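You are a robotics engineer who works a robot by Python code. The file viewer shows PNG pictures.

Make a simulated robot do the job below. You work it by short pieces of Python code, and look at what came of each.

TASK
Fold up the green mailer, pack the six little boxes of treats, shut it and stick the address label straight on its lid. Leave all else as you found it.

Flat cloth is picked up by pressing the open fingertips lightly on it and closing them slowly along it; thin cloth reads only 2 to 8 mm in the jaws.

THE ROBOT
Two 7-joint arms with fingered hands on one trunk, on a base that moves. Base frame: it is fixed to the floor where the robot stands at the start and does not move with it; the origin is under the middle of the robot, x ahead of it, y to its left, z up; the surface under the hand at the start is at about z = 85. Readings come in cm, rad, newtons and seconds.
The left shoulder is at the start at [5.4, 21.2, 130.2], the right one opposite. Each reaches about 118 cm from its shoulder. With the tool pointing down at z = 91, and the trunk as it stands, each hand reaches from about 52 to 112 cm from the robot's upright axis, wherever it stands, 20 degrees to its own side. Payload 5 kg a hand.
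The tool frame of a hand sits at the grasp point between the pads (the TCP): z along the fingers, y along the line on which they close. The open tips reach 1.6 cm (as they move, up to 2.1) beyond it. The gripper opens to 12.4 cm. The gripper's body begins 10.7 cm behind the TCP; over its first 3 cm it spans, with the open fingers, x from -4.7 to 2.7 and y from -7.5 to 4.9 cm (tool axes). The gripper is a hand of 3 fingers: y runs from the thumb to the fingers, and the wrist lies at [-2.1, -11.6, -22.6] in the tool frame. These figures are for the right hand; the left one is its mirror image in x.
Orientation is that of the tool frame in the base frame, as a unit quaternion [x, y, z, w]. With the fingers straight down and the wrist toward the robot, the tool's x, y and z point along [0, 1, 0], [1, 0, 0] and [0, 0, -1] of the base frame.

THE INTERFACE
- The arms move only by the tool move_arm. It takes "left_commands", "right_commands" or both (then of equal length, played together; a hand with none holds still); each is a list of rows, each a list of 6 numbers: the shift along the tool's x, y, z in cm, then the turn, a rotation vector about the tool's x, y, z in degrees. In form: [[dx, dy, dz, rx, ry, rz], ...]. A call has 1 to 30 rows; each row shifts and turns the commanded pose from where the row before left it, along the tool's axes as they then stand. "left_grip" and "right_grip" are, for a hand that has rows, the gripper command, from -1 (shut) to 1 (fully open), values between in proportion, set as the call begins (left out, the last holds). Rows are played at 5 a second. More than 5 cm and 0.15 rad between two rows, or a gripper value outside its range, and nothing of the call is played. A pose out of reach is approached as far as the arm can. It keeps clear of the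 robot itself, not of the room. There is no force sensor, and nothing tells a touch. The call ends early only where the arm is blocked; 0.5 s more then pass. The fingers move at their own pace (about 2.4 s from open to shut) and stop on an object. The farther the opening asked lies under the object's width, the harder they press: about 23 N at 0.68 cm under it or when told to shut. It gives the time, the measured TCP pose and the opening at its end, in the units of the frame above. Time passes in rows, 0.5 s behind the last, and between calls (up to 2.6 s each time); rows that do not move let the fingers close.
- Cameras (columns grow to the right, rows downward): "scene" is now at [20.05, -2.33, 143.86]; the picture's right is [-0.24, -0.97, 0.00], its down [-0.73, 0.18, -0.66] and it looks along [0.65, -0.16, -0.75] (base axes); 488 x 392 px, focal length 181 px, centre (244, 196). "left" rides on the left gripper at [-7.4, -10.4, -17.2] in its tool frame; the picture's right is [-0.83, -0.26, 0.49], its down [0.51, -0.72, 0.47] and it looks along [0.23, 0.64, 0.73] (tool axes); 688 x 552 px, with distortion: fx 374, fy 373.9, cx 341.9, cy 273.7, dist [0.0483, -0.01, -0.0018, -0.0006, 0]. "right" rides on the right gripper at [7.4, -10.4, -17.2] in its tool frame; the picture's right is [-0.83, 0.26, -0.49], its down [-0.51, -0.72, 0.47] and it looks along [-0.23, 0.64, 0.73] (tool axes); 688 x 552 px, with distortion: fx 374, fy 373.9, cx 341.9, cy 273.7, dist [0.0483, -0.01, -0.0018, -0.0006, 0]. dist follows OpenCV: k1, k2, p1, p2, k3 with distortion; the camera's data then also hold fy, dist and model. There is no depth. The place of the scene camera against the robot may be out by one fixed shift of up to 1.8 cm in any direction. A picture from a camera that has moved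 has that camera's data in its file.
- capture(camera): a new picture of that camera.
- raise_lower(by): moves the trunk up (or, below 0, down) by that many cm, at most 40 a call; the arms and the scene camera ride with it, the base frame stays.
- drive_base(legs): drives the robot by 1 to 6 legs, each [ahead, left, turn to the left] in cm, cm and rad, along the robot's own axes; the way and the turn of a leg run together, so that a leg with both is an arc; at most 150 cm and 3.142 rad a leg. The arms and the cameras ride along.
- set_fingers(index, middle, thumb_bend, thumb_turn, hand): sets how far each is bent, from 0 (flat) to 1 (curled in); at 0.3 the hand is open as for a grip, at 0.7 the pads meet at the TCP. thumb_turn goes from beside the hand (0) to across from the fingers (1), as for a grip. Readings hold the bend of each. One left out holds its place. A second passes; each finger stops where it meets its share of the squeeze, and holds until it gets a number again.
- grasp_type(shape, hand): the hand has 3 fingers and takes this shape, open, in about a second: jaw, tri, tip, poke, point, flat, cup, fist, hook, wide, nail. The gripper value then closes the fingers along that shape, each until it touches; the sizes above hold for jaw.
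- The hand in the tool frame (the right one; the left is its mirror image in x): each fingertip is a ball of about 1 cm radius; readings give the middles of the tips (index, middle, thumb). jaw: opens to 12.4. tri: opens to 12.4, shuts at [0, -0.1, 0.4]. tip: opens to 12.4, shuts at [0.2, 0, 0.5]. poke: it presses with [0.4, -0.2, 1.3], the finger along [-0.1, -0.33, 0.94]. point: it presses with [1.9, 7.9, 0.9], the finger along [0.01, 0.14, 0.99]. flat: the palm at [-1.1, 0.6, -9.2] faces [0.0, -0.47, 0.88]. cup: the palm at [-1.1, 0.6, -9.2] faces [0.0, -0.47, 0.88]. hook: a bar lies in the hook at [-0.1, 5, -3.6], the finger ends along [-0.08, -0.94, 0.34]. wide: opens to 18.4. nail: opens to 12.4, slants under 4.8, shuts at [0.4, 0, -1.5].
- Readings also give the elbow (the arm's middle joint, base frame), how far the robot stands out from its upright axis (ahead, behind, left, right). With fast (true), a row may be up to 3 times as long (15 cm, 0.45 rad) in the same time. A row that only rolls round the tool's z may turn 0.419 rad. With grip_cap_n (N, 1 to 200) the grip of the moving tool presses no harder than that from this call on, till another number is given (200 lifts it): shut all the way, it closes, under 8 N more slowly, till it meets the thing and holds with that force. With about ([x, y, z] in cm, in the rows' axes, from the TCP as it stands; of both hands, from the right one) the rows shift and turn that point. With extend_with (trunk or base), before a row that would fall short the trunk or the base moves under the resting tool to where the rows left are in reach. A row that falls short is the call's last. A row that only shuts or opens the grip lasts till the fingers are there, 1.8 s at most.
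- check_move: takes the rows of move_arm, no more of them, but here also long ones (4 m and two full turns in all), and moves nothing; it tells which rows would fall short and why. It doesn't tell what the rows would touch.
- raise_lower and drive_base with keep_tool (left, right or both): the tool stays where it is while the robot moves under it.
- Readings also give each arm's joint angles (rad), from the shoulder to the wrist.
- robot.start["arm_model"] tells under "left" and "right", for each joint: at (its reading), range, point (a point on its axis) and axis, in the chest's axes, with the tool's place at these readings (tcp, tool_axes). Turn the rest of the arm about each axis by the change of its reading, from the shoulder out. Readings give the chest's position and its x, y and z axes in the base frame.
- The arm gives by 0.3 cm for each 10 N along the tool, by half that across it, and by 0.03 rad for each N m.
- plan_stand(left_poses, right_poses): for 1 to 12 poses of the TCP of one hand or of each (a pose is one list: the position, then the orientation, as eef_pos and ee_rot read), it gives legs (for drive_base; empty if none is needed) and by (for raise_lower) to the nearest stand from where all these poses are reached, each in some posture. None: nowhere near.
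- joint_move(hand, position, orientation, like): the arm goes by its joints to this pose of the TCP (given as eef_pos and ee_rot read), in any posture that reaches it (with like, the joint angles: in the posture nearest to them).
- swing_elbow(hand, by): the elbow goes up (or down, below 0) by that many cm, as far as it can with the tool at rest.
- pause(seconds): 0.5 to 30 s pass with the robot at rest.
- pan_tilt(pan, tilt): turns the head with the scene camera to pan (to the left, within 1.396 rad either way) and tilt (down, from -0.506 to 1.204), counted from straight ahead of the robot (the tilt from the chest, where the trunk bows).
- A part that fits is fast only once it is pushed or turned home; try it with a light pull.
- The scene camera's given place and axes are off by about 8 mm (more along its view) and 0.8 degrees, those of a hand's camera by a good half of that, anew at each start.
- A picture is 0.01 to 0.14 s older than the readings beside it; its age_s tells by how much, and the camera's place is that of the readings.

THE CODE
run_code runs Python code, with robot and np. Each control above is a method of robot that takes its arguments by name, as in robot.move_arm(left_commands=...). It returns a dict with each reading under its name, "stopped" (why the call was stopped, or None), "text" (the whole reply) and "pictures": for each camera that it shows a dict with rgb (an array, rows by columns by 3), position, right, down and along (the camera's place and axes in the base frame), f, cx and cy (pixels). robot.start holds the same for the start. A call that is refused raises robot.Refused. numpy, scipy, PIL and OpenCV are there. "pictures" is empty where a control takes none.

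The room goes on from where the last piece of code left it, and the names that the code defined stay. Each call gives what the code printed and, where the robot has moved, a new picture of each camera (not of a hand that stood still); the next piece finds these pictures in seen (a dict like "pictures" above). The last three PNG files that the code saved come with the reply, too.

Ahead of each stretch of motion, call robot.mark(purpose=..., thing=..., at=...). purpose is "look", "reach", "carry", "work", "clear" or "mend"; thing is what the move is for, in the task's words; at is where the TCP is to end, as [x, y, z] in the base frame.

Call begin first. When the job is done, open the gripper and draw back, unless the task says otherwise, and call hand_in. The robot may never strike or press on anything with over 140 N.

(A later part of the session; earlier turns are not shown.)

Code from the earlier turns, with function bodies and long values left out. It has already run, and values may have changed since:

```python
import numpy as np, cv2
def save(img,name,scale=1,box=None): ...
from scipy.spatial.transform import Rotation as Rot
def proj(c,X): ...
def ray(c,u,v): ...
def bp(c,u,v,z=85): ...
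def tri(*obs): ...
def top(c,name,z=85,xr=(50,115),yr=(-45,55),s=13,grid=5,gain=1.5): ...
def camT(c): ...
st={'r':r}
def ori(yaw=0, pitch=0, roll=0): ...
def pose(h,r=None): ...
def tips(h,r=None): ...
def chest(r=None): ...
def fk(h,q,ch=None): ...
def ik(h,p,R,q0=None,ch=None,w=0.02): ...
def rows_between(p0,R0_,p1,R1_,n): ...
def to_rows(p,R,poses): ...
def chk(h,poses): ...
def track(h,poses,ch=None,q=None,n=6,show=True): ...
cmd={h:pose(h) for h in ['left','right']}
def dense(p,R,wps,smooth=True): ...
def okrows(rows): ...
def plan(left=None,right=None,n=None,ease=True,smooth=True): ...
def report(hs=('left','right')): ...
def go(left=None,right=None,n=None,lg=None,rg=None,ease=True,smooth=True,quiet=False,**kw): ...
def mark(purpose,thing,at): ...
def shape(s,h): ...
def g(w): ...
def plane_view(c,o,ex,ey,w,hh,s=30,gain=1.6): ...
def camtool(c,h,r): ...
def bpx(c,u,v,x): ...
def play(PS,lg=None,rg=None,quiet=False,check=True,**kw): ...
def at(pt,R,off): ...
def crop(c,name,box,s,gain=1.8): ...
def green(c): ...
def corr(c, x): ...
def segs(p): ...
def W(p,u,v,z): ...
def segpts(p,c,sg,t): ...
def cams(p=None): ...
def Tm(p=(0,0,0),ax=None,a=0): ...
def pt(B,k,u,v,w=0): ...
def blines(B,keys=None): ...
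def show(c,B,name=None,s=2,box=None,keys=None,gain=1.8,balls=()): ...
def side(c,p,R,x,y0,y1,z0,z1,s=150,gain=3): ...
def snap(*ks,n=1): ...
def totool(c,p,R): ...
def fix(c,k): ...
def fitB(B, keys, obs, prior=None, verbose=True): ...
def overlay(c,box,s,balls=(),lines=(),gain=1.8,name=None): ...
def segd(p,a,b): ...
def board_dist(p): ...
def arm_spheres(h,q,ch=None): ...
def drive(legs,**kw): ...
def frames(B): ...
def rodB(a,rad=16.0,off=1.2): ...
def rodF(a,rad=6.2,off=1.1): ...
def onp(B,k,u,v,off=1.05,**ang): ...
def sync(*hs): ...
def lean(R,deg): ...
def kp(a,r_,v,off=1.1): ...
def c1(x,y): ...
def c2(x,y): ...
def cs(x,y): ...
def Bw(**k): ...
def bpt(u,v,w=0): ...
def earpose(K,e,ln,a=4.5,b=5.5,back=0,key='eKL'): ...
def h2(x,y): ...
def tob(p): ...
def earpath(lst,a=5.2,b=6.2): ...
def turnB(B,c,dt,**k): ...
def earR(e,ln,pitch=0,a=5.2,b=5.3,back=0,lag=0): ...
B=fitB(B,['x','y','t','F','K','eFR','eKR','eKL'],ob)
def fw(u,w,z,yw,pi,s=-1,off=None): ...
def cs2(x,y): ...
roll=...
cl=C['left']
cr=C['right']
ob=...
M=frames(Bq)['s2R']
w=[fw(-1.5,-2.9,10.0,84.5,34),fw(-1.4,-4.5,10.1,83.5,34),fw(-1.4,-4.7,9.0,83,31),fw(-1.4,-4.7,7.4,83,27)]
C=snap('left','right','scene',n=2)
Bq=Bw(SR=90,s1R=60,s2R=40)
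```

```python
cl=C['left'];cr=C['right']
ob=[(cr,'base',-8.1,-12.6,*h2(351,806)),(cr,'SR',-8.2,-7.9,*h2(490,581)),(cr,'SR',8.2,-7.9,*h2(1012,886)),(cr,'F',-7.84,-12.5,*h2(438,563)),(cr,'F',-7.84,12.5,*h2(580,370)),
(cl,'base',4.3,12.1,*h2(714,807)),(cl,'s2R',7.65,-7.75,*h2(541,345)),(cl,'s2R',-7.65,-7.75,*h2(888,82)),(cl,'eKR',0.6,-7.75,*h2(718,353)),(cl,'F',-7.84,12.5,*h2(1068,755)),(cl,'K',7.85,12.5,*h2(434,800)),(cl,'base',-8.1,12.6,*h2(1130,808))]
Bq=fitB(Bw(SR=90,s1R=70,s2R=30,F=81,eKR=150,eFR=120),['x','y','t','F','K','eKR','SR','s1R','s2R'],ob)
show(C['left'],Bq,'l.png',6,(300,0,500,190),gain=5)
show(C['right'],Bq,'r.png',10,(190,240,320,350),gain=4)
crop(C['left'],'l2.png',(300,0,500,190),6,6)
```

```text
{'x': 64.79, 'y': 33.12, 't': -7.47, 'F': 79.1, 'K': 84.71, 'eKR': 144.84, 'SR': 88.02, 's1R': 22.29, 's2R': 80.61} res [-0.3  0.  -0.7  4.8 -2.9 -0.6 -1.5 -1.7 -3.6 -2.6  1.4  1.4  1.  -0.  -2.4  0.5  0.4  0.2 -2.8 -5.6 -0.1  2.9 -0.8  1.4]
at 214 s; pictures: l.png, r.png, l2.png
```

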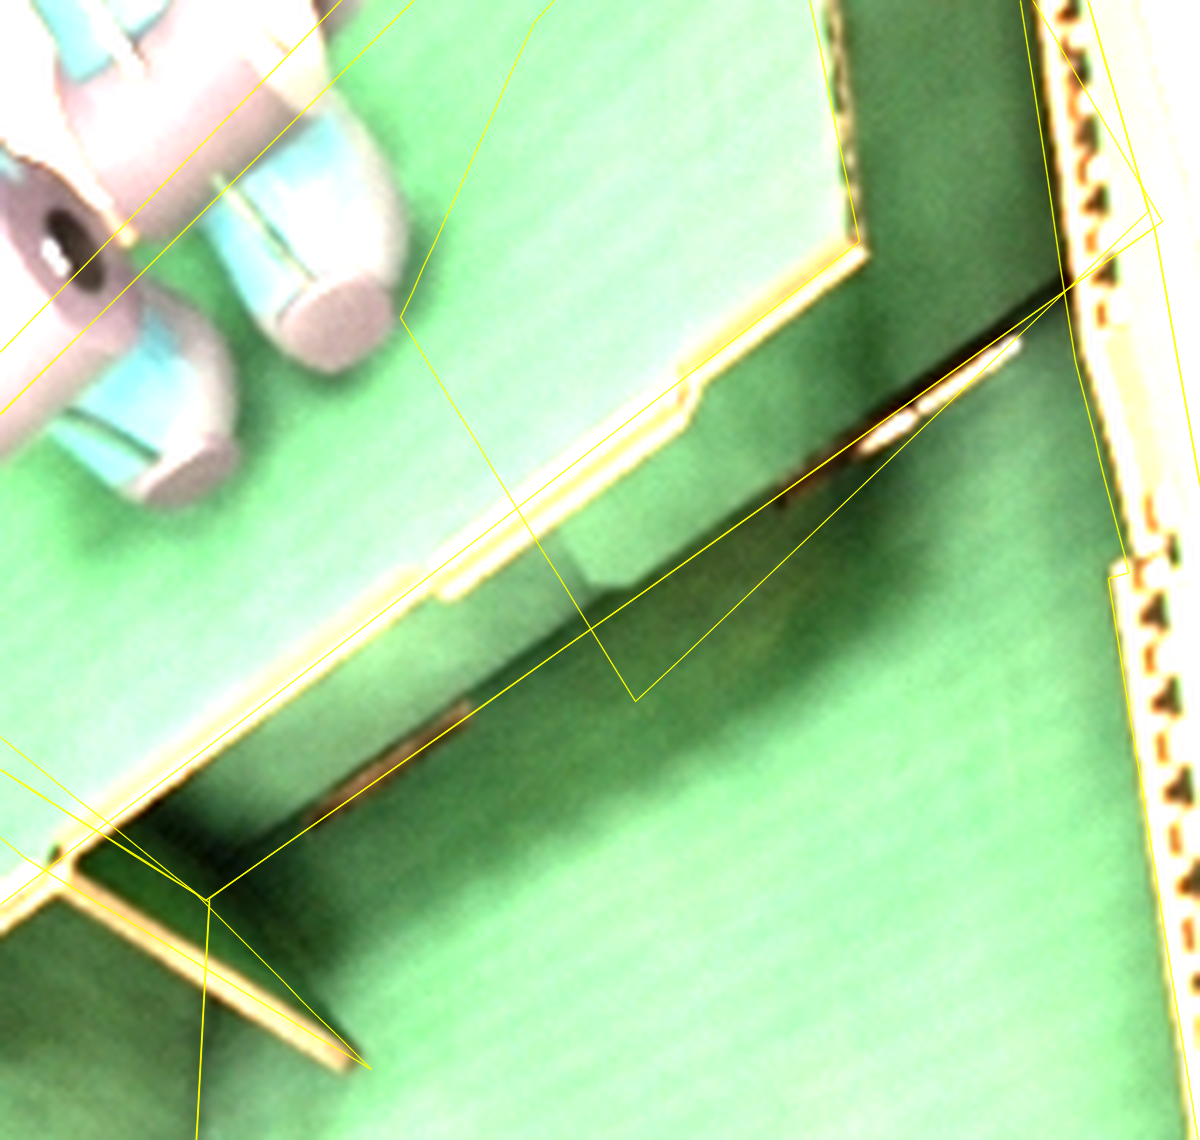

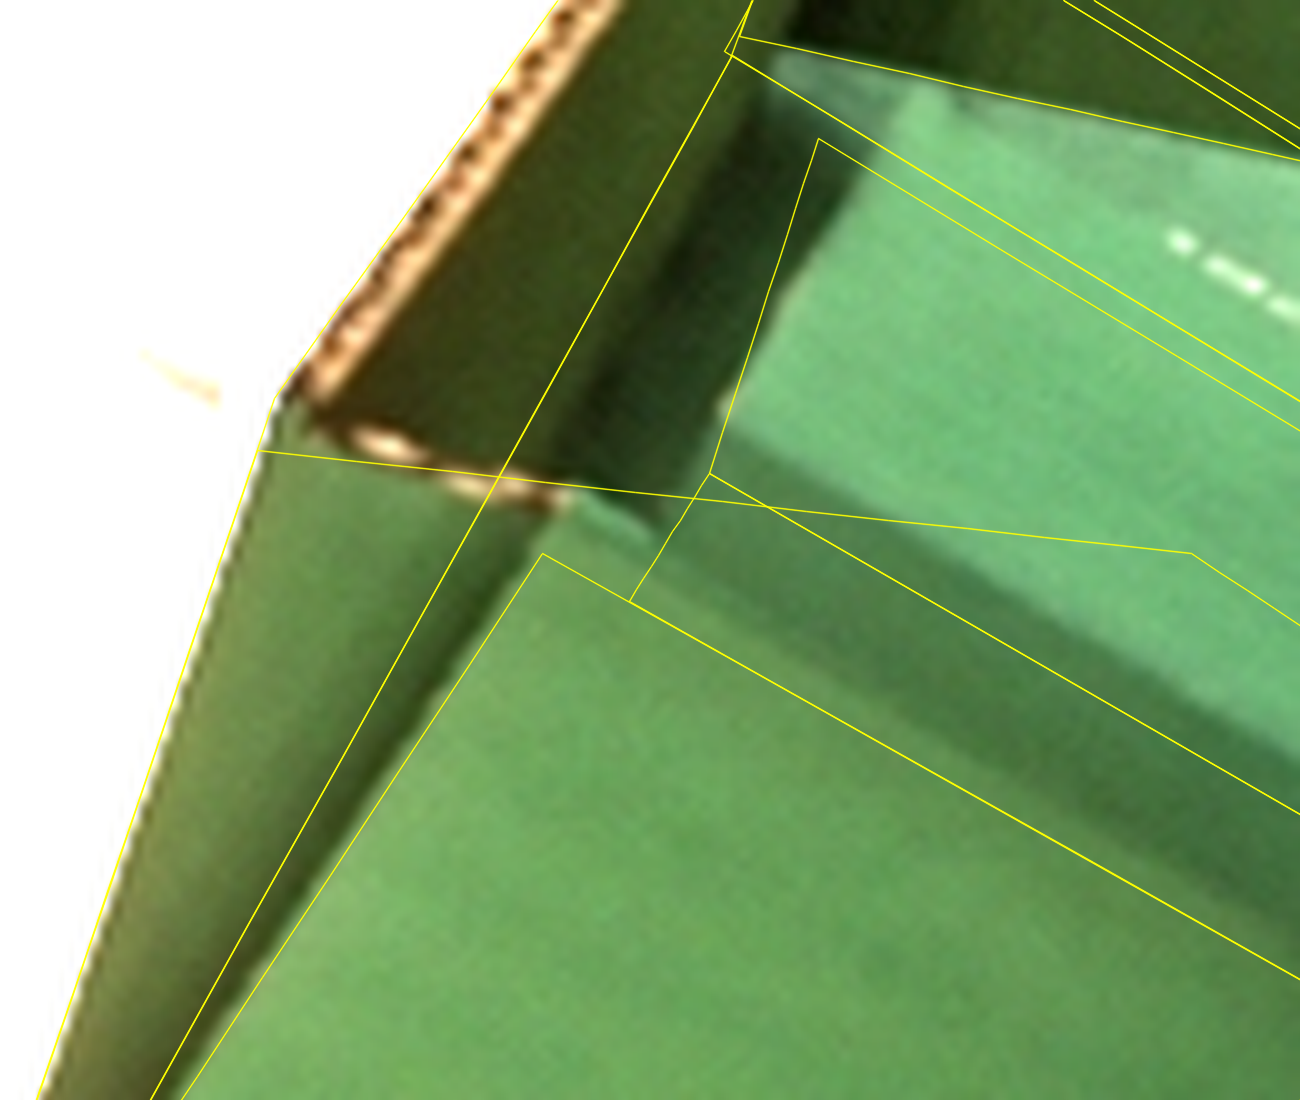

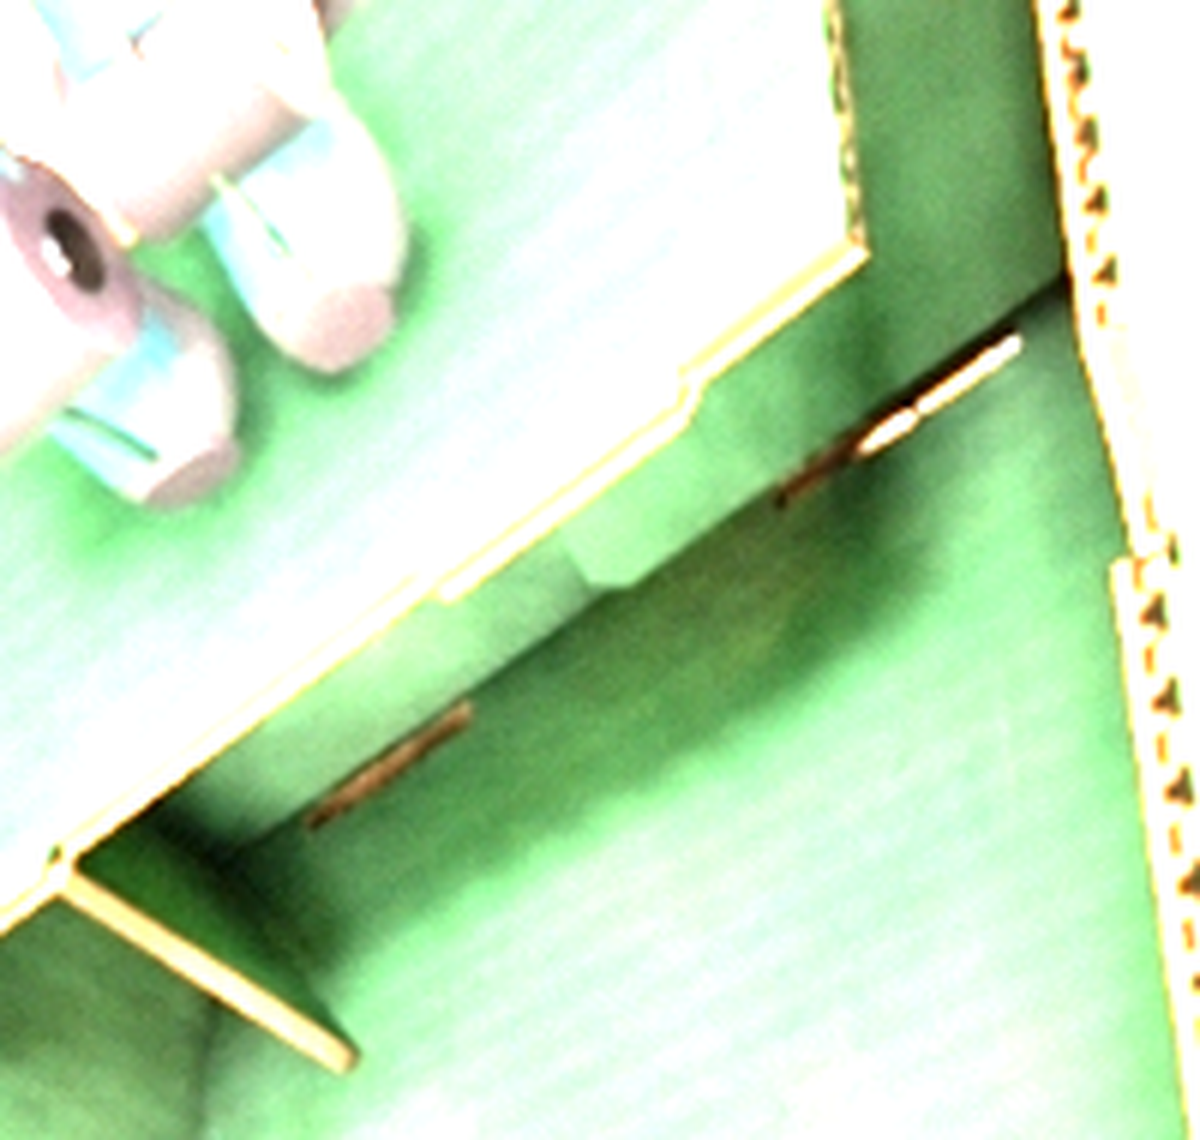

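```python
B.update(x=64.79,y=33.12,t=-7.45,F=79)
def hingeK(pR,dK):
    M=frames(B)['base']; c=bpt(8.1,0,0); ax=M[:3,1]
    Q=Rot.from_rotvec(-np.radians(dK)*ax).as_matrix()
    return c+Q@(pR[0]-c),Q@pR[1]
L0=(cmd['left'][0].copy(),cmd['left'][1].copy())
L1=hingeK(L0,-11)
print(np.round(L0[0],2),np.round(L1[0],2))
w=[fw(-1.4,-4.2,9.6,83,31),fw(-1.4,-3.8,10.9,83,33),fw(-1.4,-3.8,10.9,83,33),fw(-1.4,-3.7,8.3,83,32),fw(-1.4,-2.2,8.2,83,35),fw(-1.4,-0.6,8.1,83,38)]
lw=[L0,hingeK(L0,-5),L1,L1,L1,L1]
mark('mend','back-right ear of the mailer: pushed inward under the side panel',w[-1][0])
go(left=lw[:3],right=w[:3],n=6)
go(right=w[3:],n=9)
C=snap('left','right','scene',n=2)
Bq=Bw(SR=62,s1R=50,s2R=65,K=76,eKR=85,eFR=70)
for t_ in tips('right'): print(np.round(tob(t_),2))
show(C['left'],Bq,'l.png',2,gain=2.5)
show(C['right'],Bq,'r.png',2,gain=2.5)
```

```text
[68.85 42.25 89.81] [69.82 42.12 90.73]
rows 6
left p [69.98 42.16 91.04] dev [0.16 0.04 0.31] rot [ 0.24 -0.29  0.28] gap 0.0 jaw elbow [ 34.04  79.05 102.41] 
   tips [[69.11, 41.39, 90.45], [71.75, 41.95, 90.81], [69.7, 43.36, 90.68]] tool [[-1.1, 0.54, 0.44], [1.61, 0.71, 0.36], [0.02, -1.2, 0.45]] 
   q [1.154, 0.559, -0.784, 1.702, 1.145, -1.342, -0.557]
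right p [61.61 21.67 94.83] dev [0.05 0.12 0.14] rot [ 0.2  -0.04  0.  ] gap 4.6 jaw elbow [ 21.5  -18.51  99.35] 
   tips [[61.03, 24.81, 96.26], [63.52, 24.63, 96.25], [61.32, 18.97, 92.6]] tool [[0.96, 3.33, 0.47], [-1.54, 3.43, 0.55], [-0.04, -3.5, 0.38]] 
   q [0.798, 0.766, -0.456, 1.777, 1.915, -1.103, -1.094]
rows 9
right p [60.96 18.83 92.19] dev [-0.2   0.32  0.56] rot [ 1.12 -0.45 -0.01] gap 5.06 jaw elbow [ 18.76 -18.81  97.09] 
   tips [[60.57, 21.91, 94.1], [63.0, 21.89, 94.14], [60.6, 16.33, 89.75]] tool [[0.75, 3.54, 0.42], [-1.66, 3.77, 0.57], [0.06, -3.5, 0.29]] 
   q [0.709, 0.757, -0.382, 1.705, 2.046, -1.127, -1.272]
[ -2.73 -11.66   8.9 ]
[ -0.32 -11.37   8.94]
[ -1.97 -17.19   4.55]
at 219 s; pictures: scene, right, left, l.png, r.png
```

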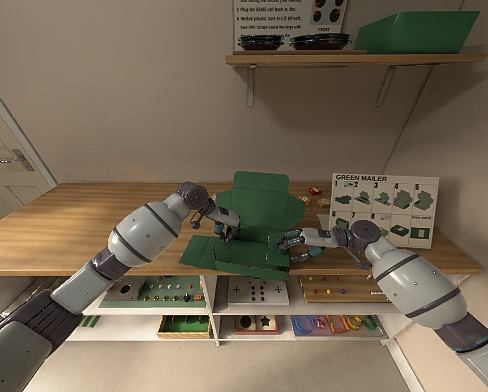

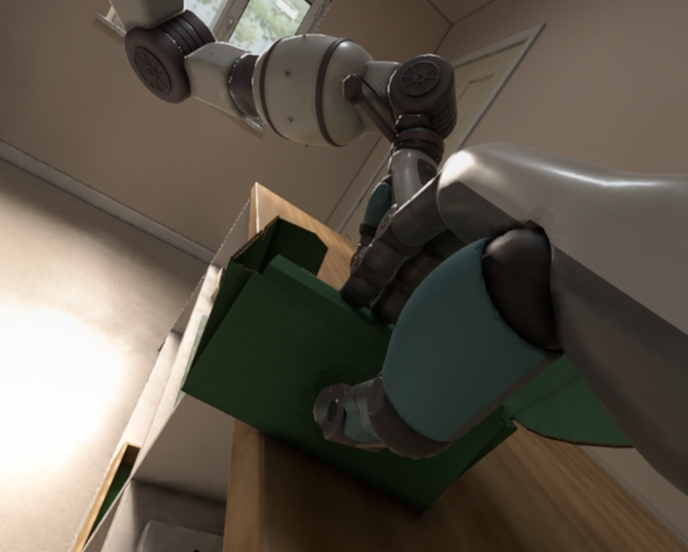

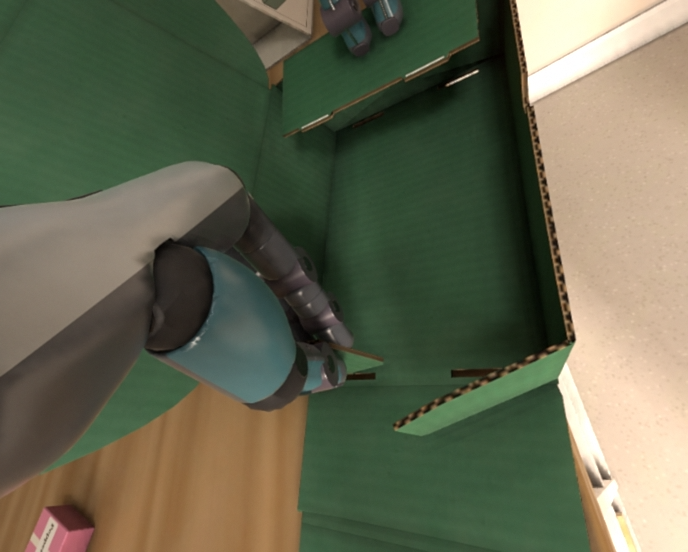

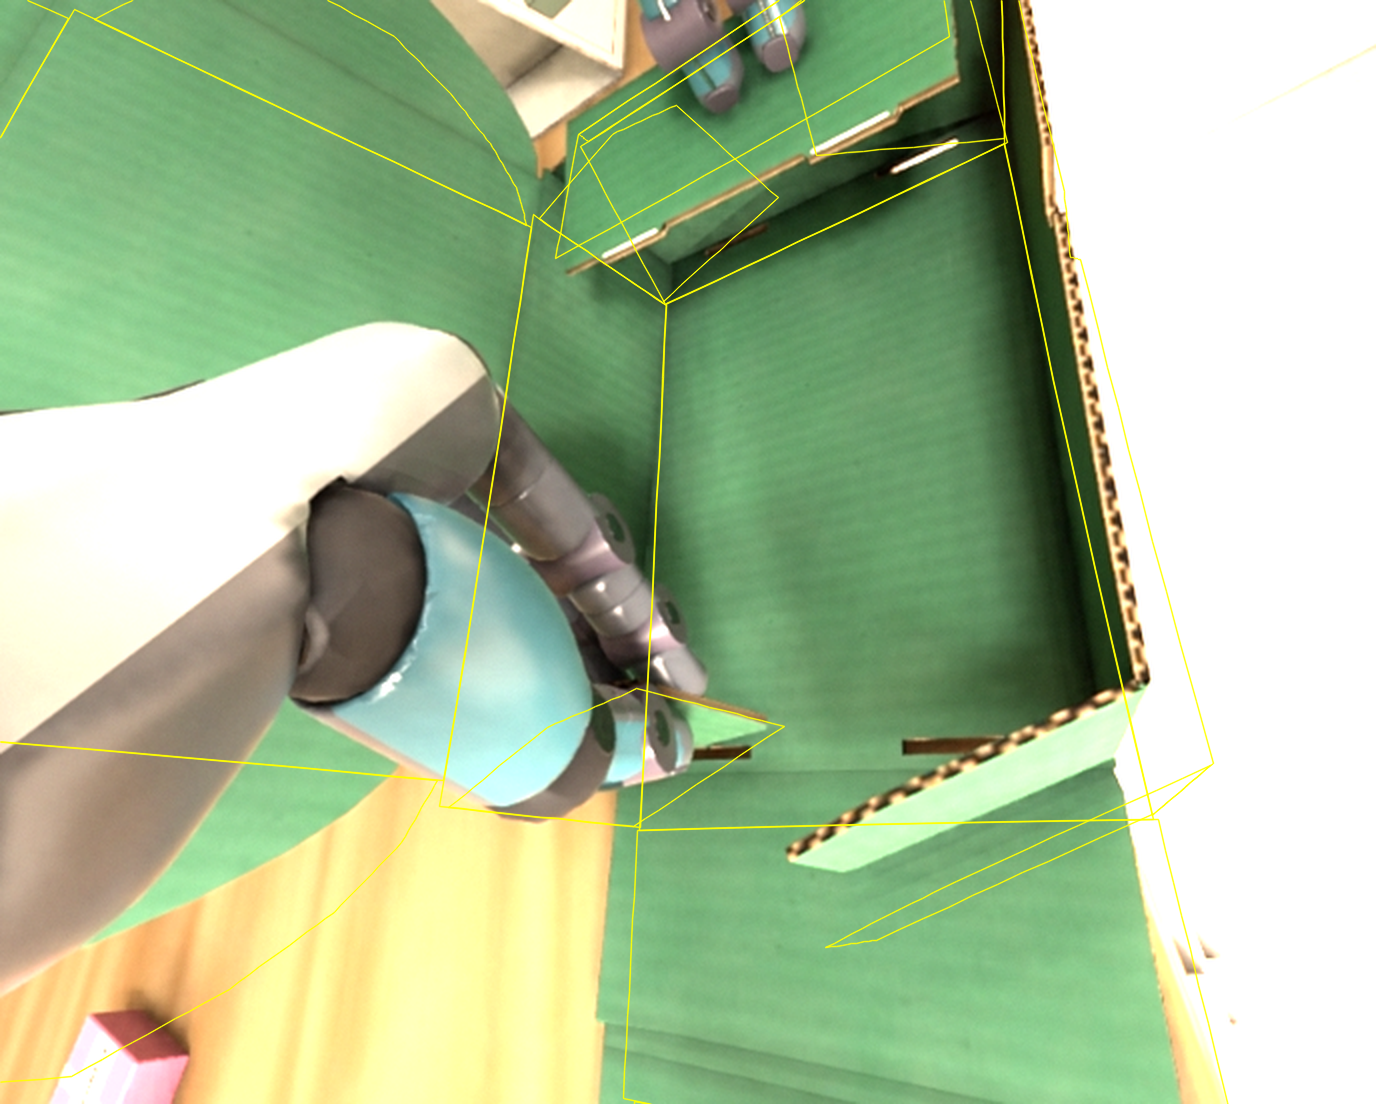

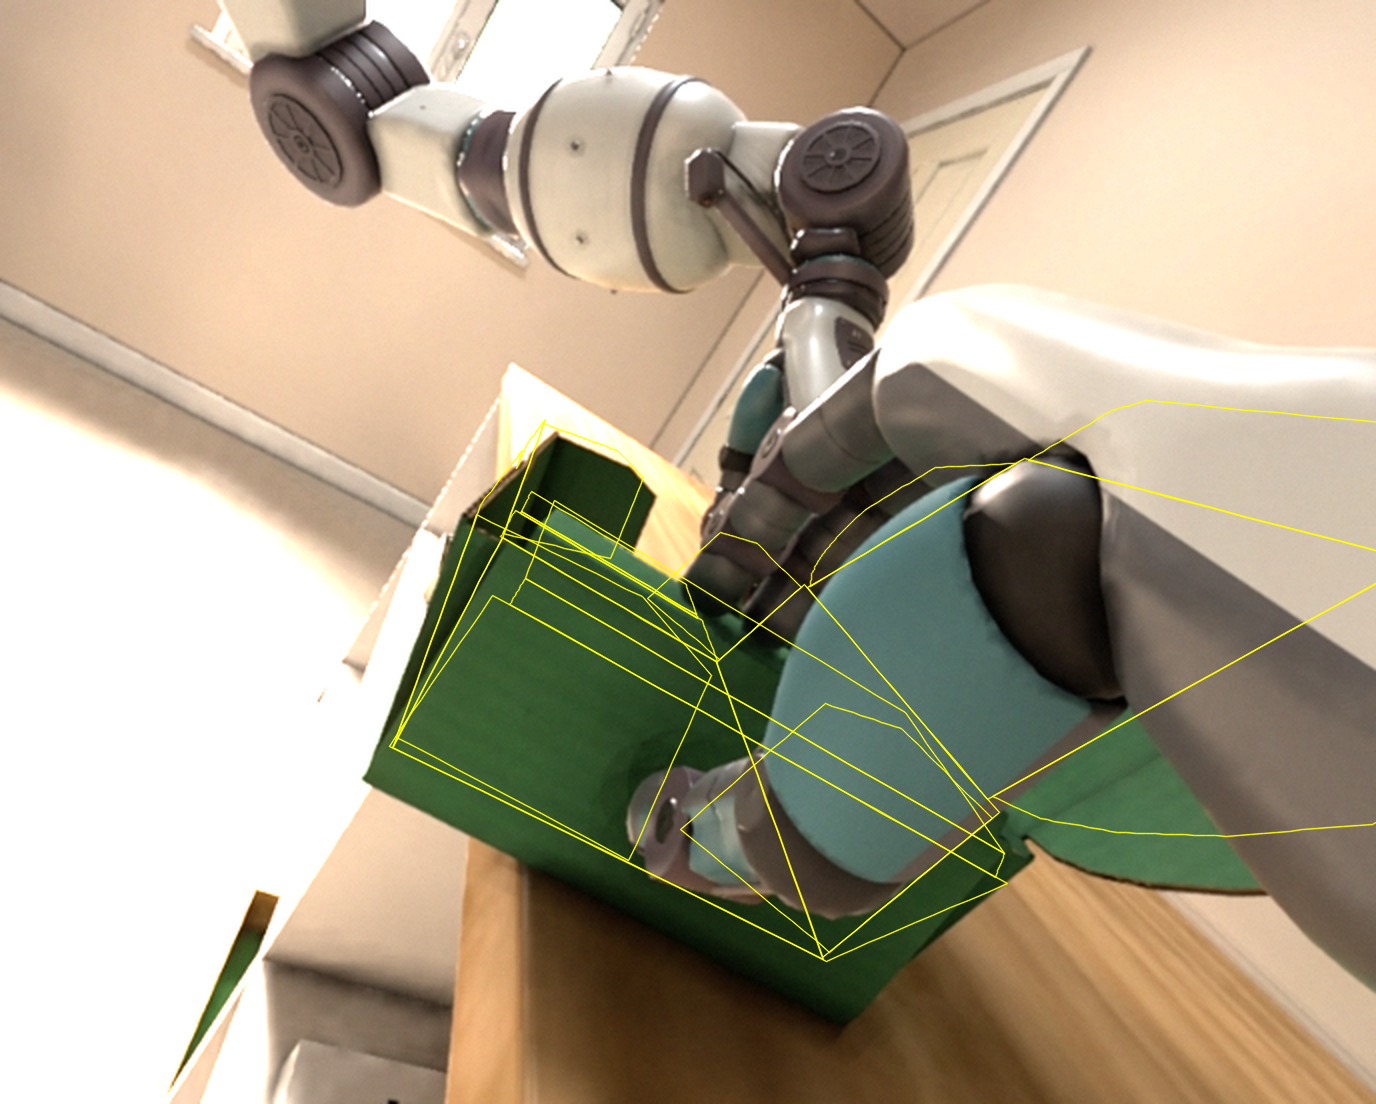

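```python
cl=C['left'];cr=C['right']
ob=[(cr,'base',-8.1,-12.6,*h2(366,775)),(cr,'base',8.1,-12.6,*h2(843,1018)),(cr,'SR',-8.2,-7.9,*h2(503,540)),(cr,'SR',8.2,-7.9,*h2(1030,856)),(cr,'F',-7.84,-12.5,*h2(464,518)),(cr,'F',-7.84,12.5,*h2(556,433)),(cr,'s2R',-7.65,-7.75,*h2(558,508)),
(cl,'base',-4.3,-12.1,*h2(918,159)),(cl,'base',4.3,-12.1,*h2(736,240)),(cl,'base',8.1,-12.6,*h2(672,282)),(cl,'s2R',7.65,-7.75,*h2(566,274)),(cl,'s2R',-7.65,-7.75,*h2(958,78)),(cl,'F',-7.84,12.5,*h2(1147,683)),(cl,'base',-8.1,12.6,*h2(1113,763)),(cl,'SL',8.2,7.9,*h2(597,1020)),(cl,'K',7.85,-12.5,*h2(540,178))]
Bq=fitB(Bw(SR=80,s1R=30,s2R=80,K=78,y=31,eKR=92,eFR=88),['x','y','t','F','K','SR','s1R','s2R'],ob)
show(C['left'],Bq,'l.png',5,(260,0,540,170),gain=4)
crop(C['left'],'l2.png',(260,0,540,170),5,5)
M=frames(Bq)['s2R']
for t_ in tips('right'): print(np.round(np.linalg.inv(M)@np.r_[t_,1],2), np.round(np.linalg.inv(frames(Bq)['base'])@np.r_[t_,1],2))
M=frames(Bq)['base']
for t_ in tips('left'): print(np.round(np.linalg.inv(M)@np.r_[t_,1],2))
```

```text
{'x': 64.76, 'y': 31.3, 't': -9.54, 'F': 79.01, 'K': 75.12, 'SR': 79.29, 's1R': 70.02, 's2R': 35.13} res [ 1.5 -1.4 -3.2 -4.  -0.1  6.5 -8.1 -0.6 -0.4 -3.  -1.  -2.4 -3.5  0.  -3.4  4.4 -0.2  4.5  0.1 -5.7 -0.5  0.6 -1.5 -0.6 -1.1 -0.6 -1.8 -2.   4.
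 -2.2  0.5  0.4]
[-2.58 -3.45 -1.05  1.  ] [-2.58 -9.95  8.9   1.  ]
[-0.18 -3.82 -1.12  1.  ] [-0.18 -9.57  8.94  1.  ]
[-1.62  1.7   3.71  1.  ] [ -1.62 -15.45   4.55   1.  ]
[ 2.35 10.93  5.49  1.  ]
[ 4.9  11.15  5.59  1.  ]
[ 2.77 12.69  5.72  1.  ]
at 219 s; pictures: l.png, l2.png
```

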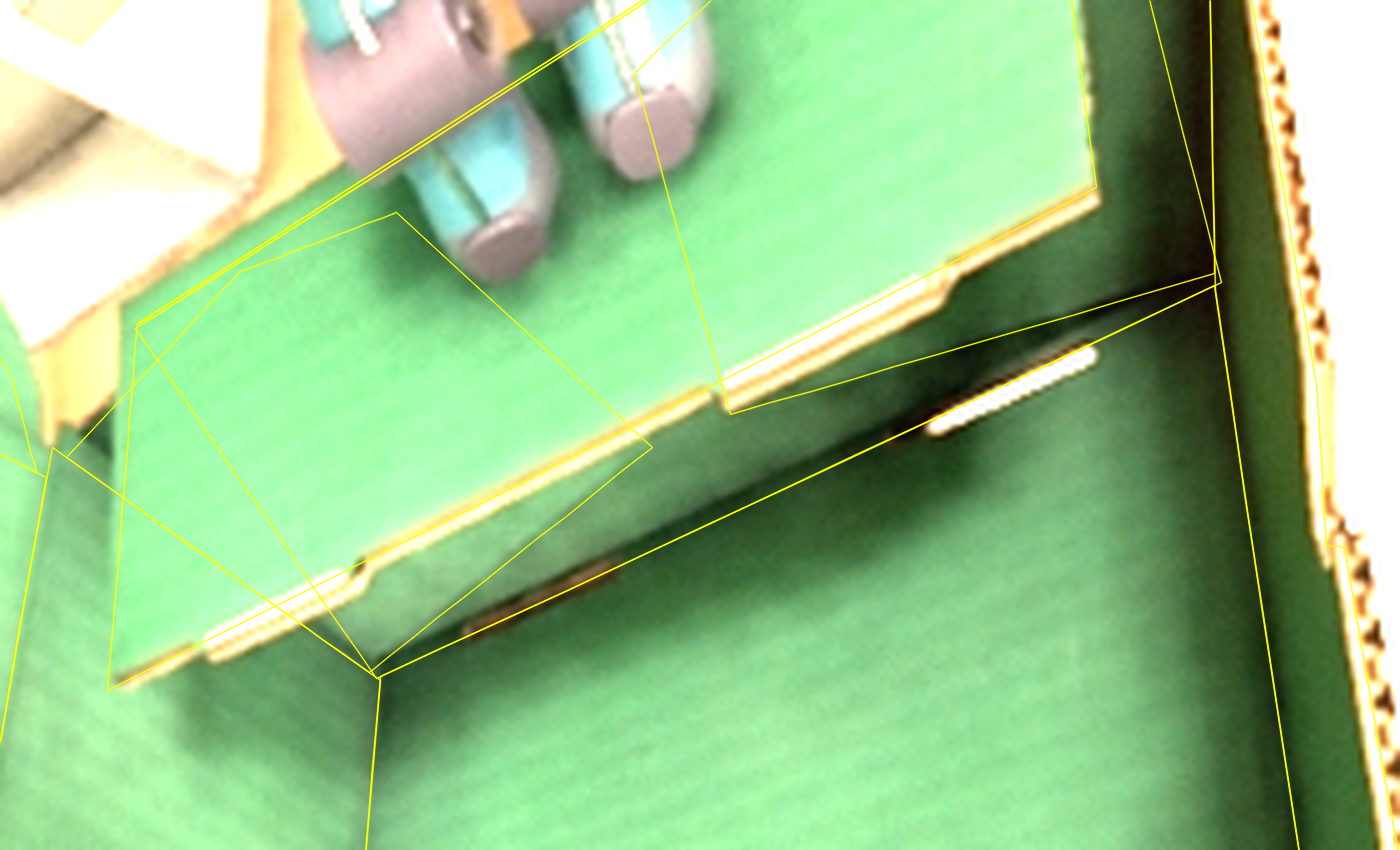

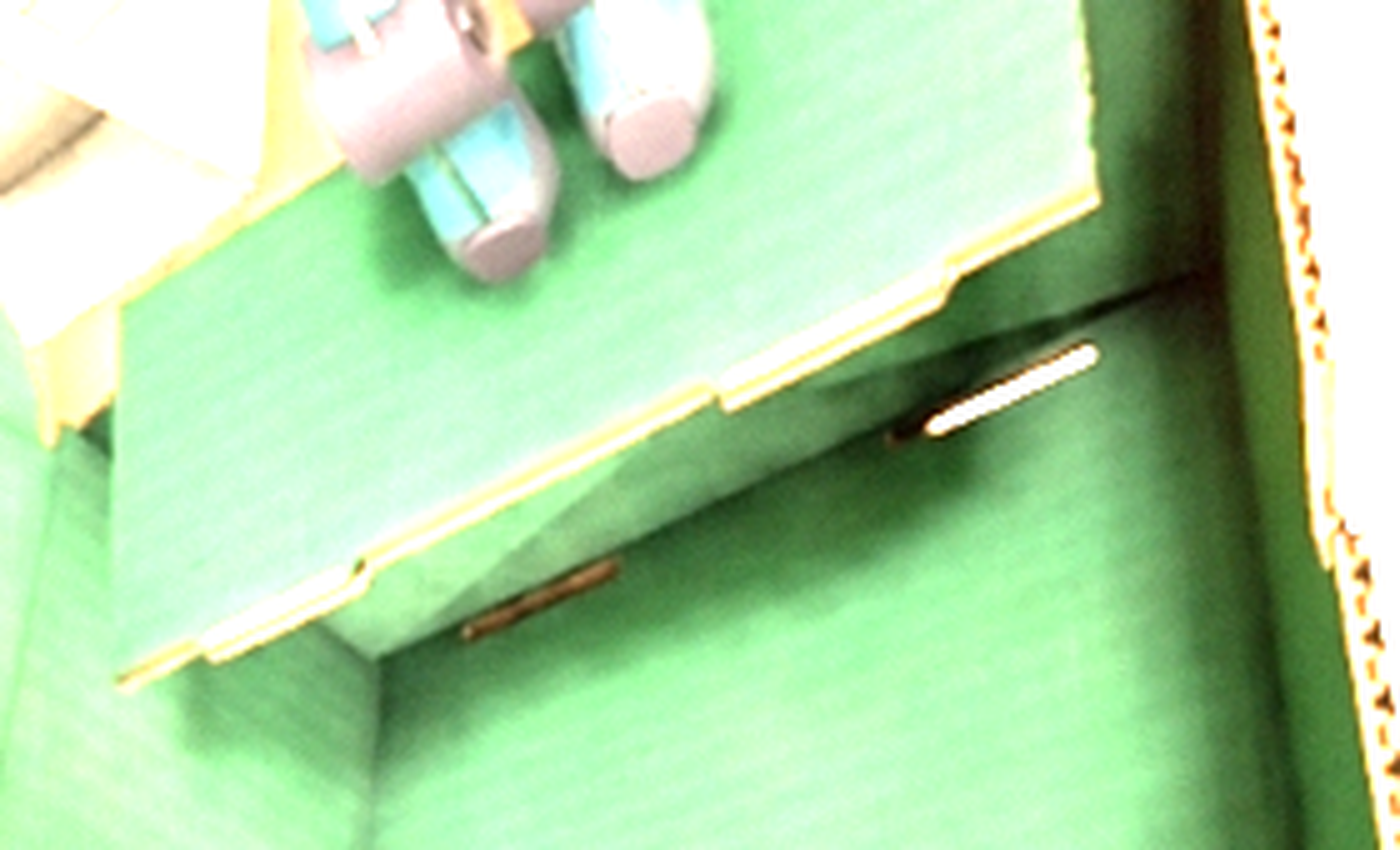

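```python
B.update(x=64.76,y=31.2,t=-9.5,F=79)
def FOg(gp): return np.array([-0.33,gp/2+1.05,0.5])
Lc=(cmd['left'][0].copy(),cmd['left'][1].copy())
L2=hingeK(Lc,15); L2=(L2[0]+np.array([0,0,-0.1]),L2[1])
w=[fw(-1.3,-2.9,8.0,81,33,off=FOg(3.7)),fw(-1.2,-3.0,7.3,80.5,28,off=FOg(3.7)),fw(-1.1,-3.05,6.6,80.5,22,off=FOg(3.7))]
mark('work','right side of the mailer: turn the inner wall down',w[-1][0])
go(left=[hingeK(Lc,7),hingeK(Lc,13),L2],right=w,n=9,rg=g(3.7))
C=snap('left','right',n=2)
Bq=Bw(SR=84,s1R=65,s2R=65,K=89,eKR=88,eFR=88,F=83)
for t_ in tips('right'): print(np.round(tob(t_),2))
show(C['left'],Bq,'l.png',2,gain=2.5)
show(C['right'],Bq,'r.png',2,gain=2.5)
```

```text
rows 9
left p [68.46 42.29 89.54] dev [-0.11 -0.04  0.37] rot [ 0.01  0.43 -0.04] gap 0.0 jaw elbow [28.27 82.19 99.88] 
   tips [[67.88, 41.85, 88.88], [70.36, 41.78, 89.79], [68.42, 43.5, 89.14]] tool [[-0.86, 0.23, 0.41], [1.66, 1.02, 0.36], [0.17, -1.19, 0.42]] 
   q [1.012, 0.637, -0.756, 1.874, 0.983, -1.119, -0.585]
right p [61.28 19.2  91.38] dev [-0.02  0.02  0.2 ] rot [ 0.33 -0.21 -0.18] gap 4.18 jaw elbow [ 21.49 -20.59 101.37] 
   tips [[61.0, 22.39, 92.21], [63.35, 22.06, 92.23], [60.84, 17.05, 90.2]] tool [[0.81, 3.18, 0.41], [-1.56, 3.25, 0.42], [0.08, -2.48, 0.26]] 
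   q [0.831, 0.829, -0.534, 1.812, 1.752, -1.087, -0.976]
[-2.25 -9.31  7.01]
[ 0.12 -9.25  7.03]
[ -1.53 -14.6    5.  ]
at 221 s; pictures: scene, right, left, l.png, r.png
```

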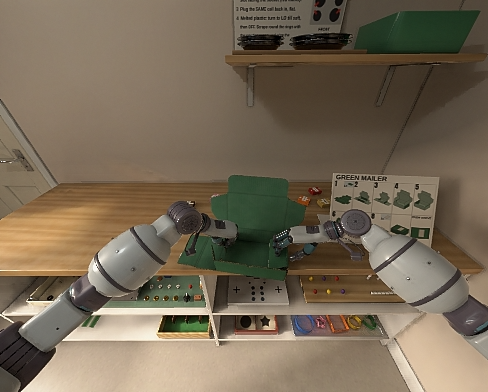

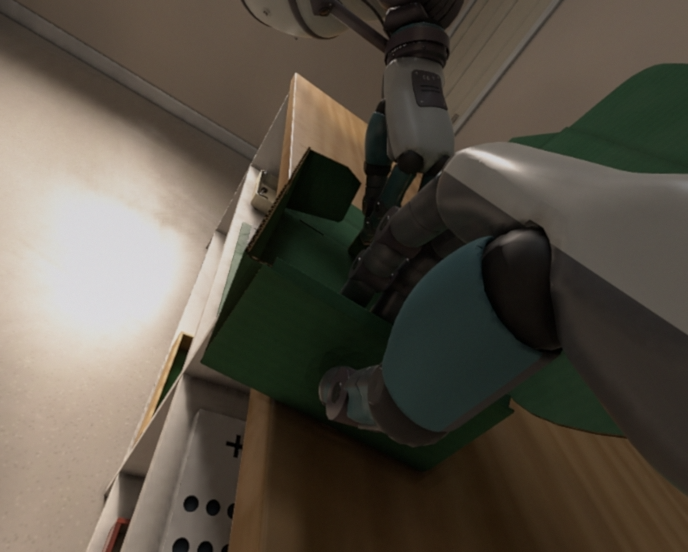

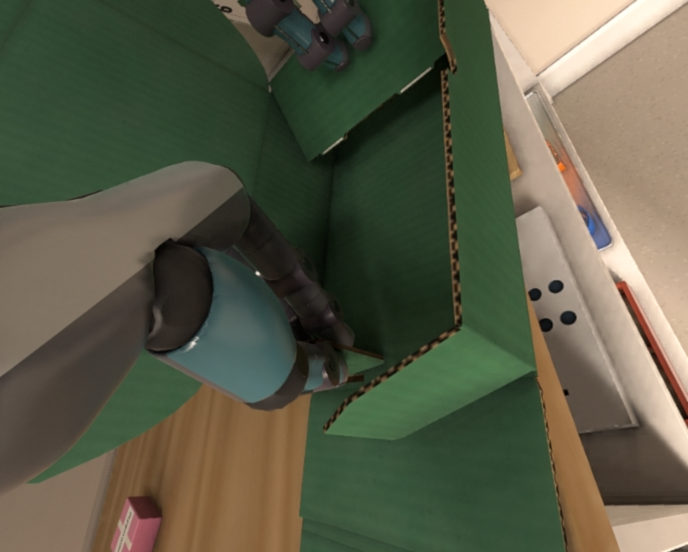

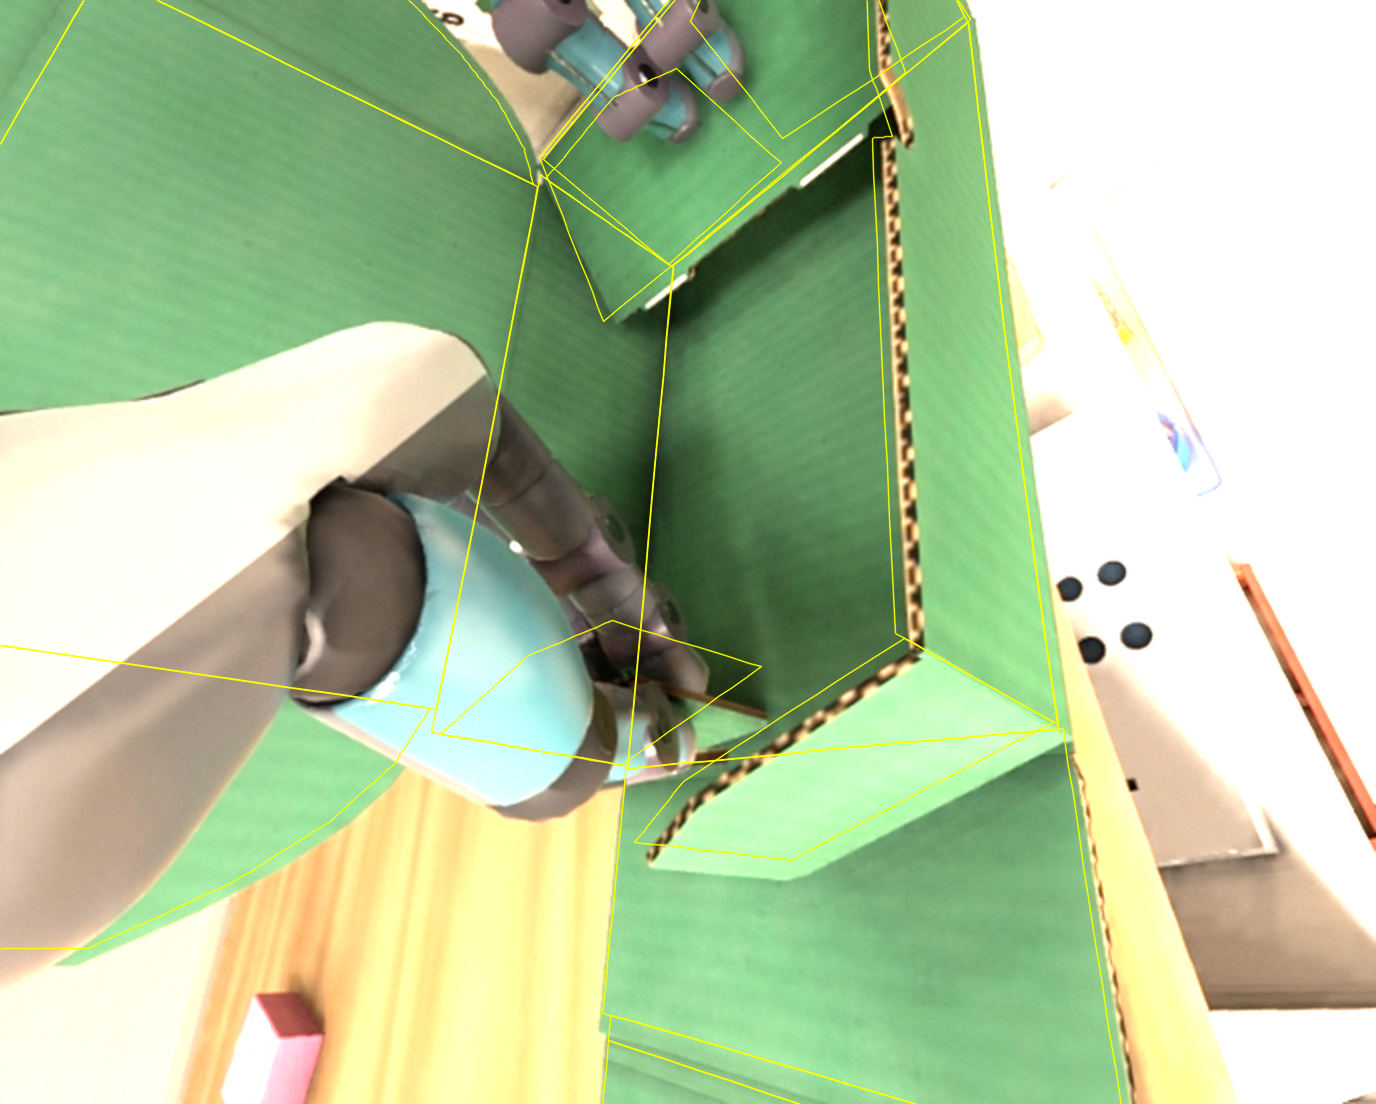

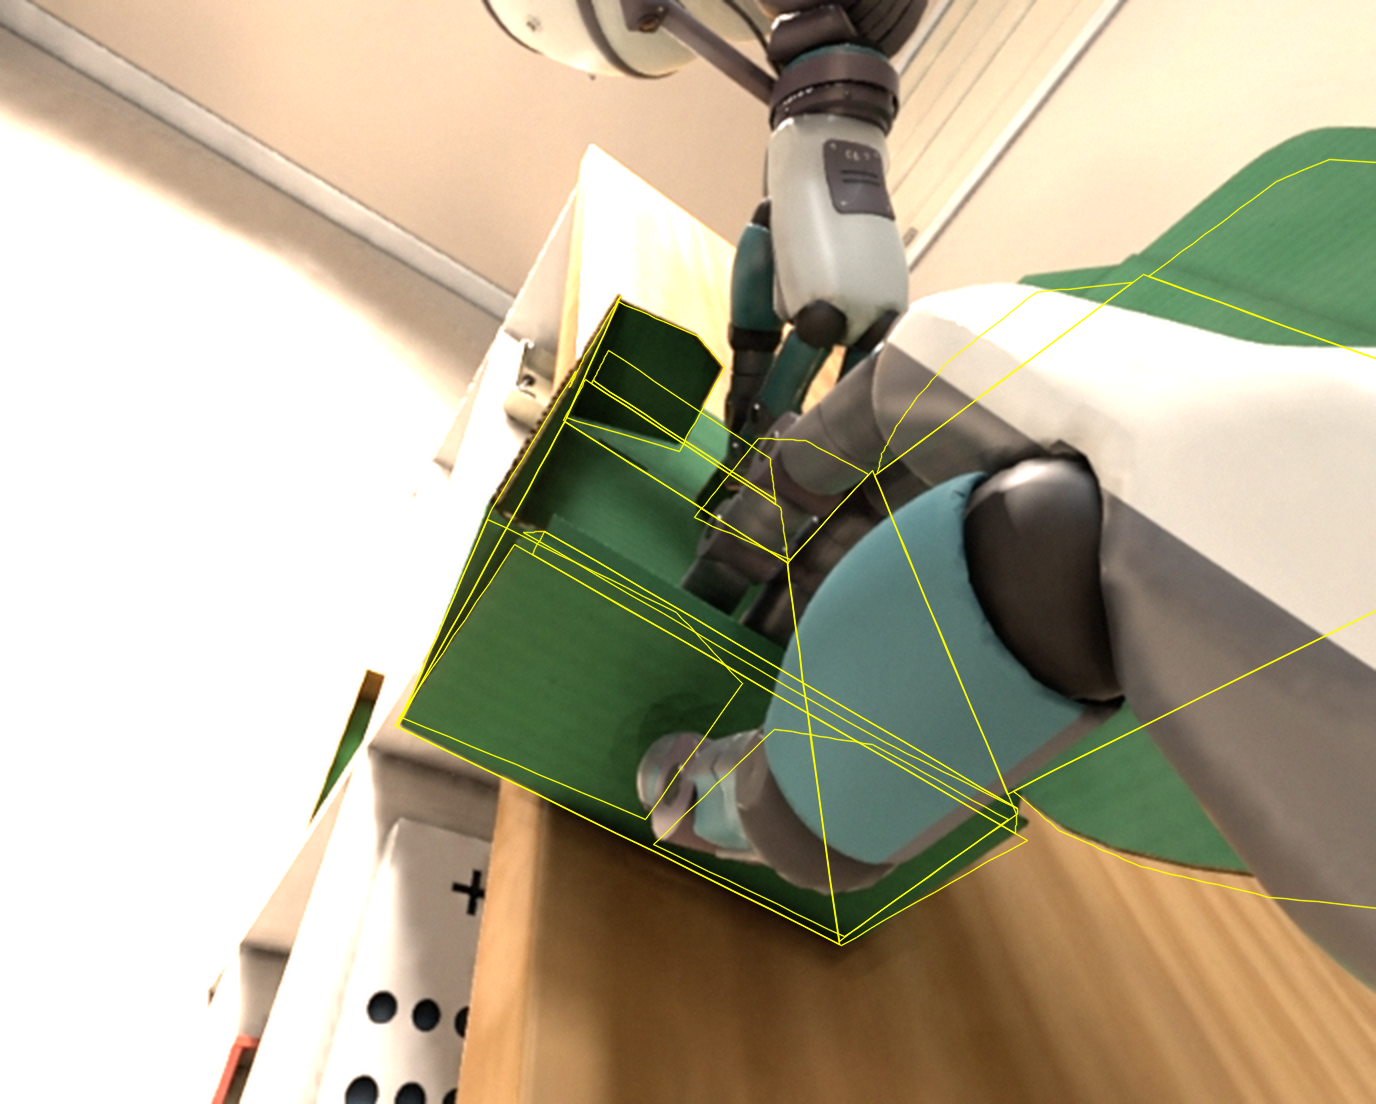

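```python
B.update(y=31.25,F=84)
w=[fw(-0.9,-2.9,5.5,80.5,14,off=FOg(2.3)),fw(-0.6,-2.55,4.3,80.5,6,off=FOg(2.3)),fw(-0.4,-2.5,3.6,80.5,2,off=FOg(2.3))]
go(right=w,n=8,rg=g(2.3),grip_cap_n=200)
go(right=[w[-1]],n=5,rg=-1)
C=snap('left','right','scene',n=2)
Bq=Bw(SR=90,s1R=90,s2R=90,K=90,eKR=90,eFR=90,F=88)
for t_ in tips('right'): print(np.round(tob(t_),2))
show(C['left'],Bq,'l.png',2,gain=2.5)
show(C['right'],Bq,'r.png',2,gain=2.5)
print(st['r']['text'][-700:])
```

```text
rows 8
right p [62.07 19.54 89.92] dev [0.06 0.32 0.7 ] rot [ 0.84 -0.39 -0.23] gap 4.06 jaw elbow [ 26.76 -19.46 104.36] 
   tips [[61.73, 22.85, 89.62], [64.16, 22.5, 89.67], [61.56, 17.18, 89.47]] tool [[0.89, 3.19, 0.46], [-1.56, 3.25, 0.42], [0.1, -2.43, 0.33]] 
   q [1.019, 0.806, -0.728, 1.827, 1.464, -1.239, -0.719]
rows 5
right p [62.06 19.51 89.92] dev [0.05 0.28 0.7 ] rot [ 0.84 -0.39 -0.23] gap 4.06 jaw elbow [ 26.76 -19.46 104.36] 
   tips [[61.72, 22.82, 89.62], [64.15, 22.46, 89.67], [61.55, 17.15, 89.47]] tool [[0.89, 3.19, 0.46], [-1.56, 3.25, 0.42], [0.1, -2.43, 0.33]] 
   q [1.021, 0.806, -0.73, 1.829, 1.464, -1.241, -0.719]
[-1.6  -8.82  4.42]
[ 0.85 -8.77  4.47]
[ -0.84 -14.44   4.27]
.07]
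right_eef_pos: [65.05, -0.17, 89.92]
right_ee_rot: [0.236, 0.971, 0.024, 0.008]
right_finger_gap: 4.06
right_shape: jaw
right_bend: [0.56, 0.55, 0.6, 1.0]
right_fingertips: [[0.89, 3.19, 0.46], [-1.56, 3.25, 0.42], [0.1, -2.43, 0.33]]
right_joint angles: [1.021, 0.806, -0.73, 1.829, 1.464, -1.241, -0.719]
right_elbow: [19.62, -26.64, 104.36]
right joints allow a turn about the tool's z of: [2.094, -2.618]
trunk travel left (down, up): [-49.0, 7.3]
robot x, y, heading: [8.01, 33.42, -0.295]
stands out: [74.7, 26.0, 57.1, 63.7]
chest position: [11.22, 32.42, 130.78]
chest axes: [[0.8936, -0.2728, -0.3563], [0.2918, 0.9565, -0.0004], [0.3409, -0.1036, 0.9344]]
head pan, tilt: [-0.002, 0.6]
at 229 s; pictures: scene, right, l.png, r.png
```

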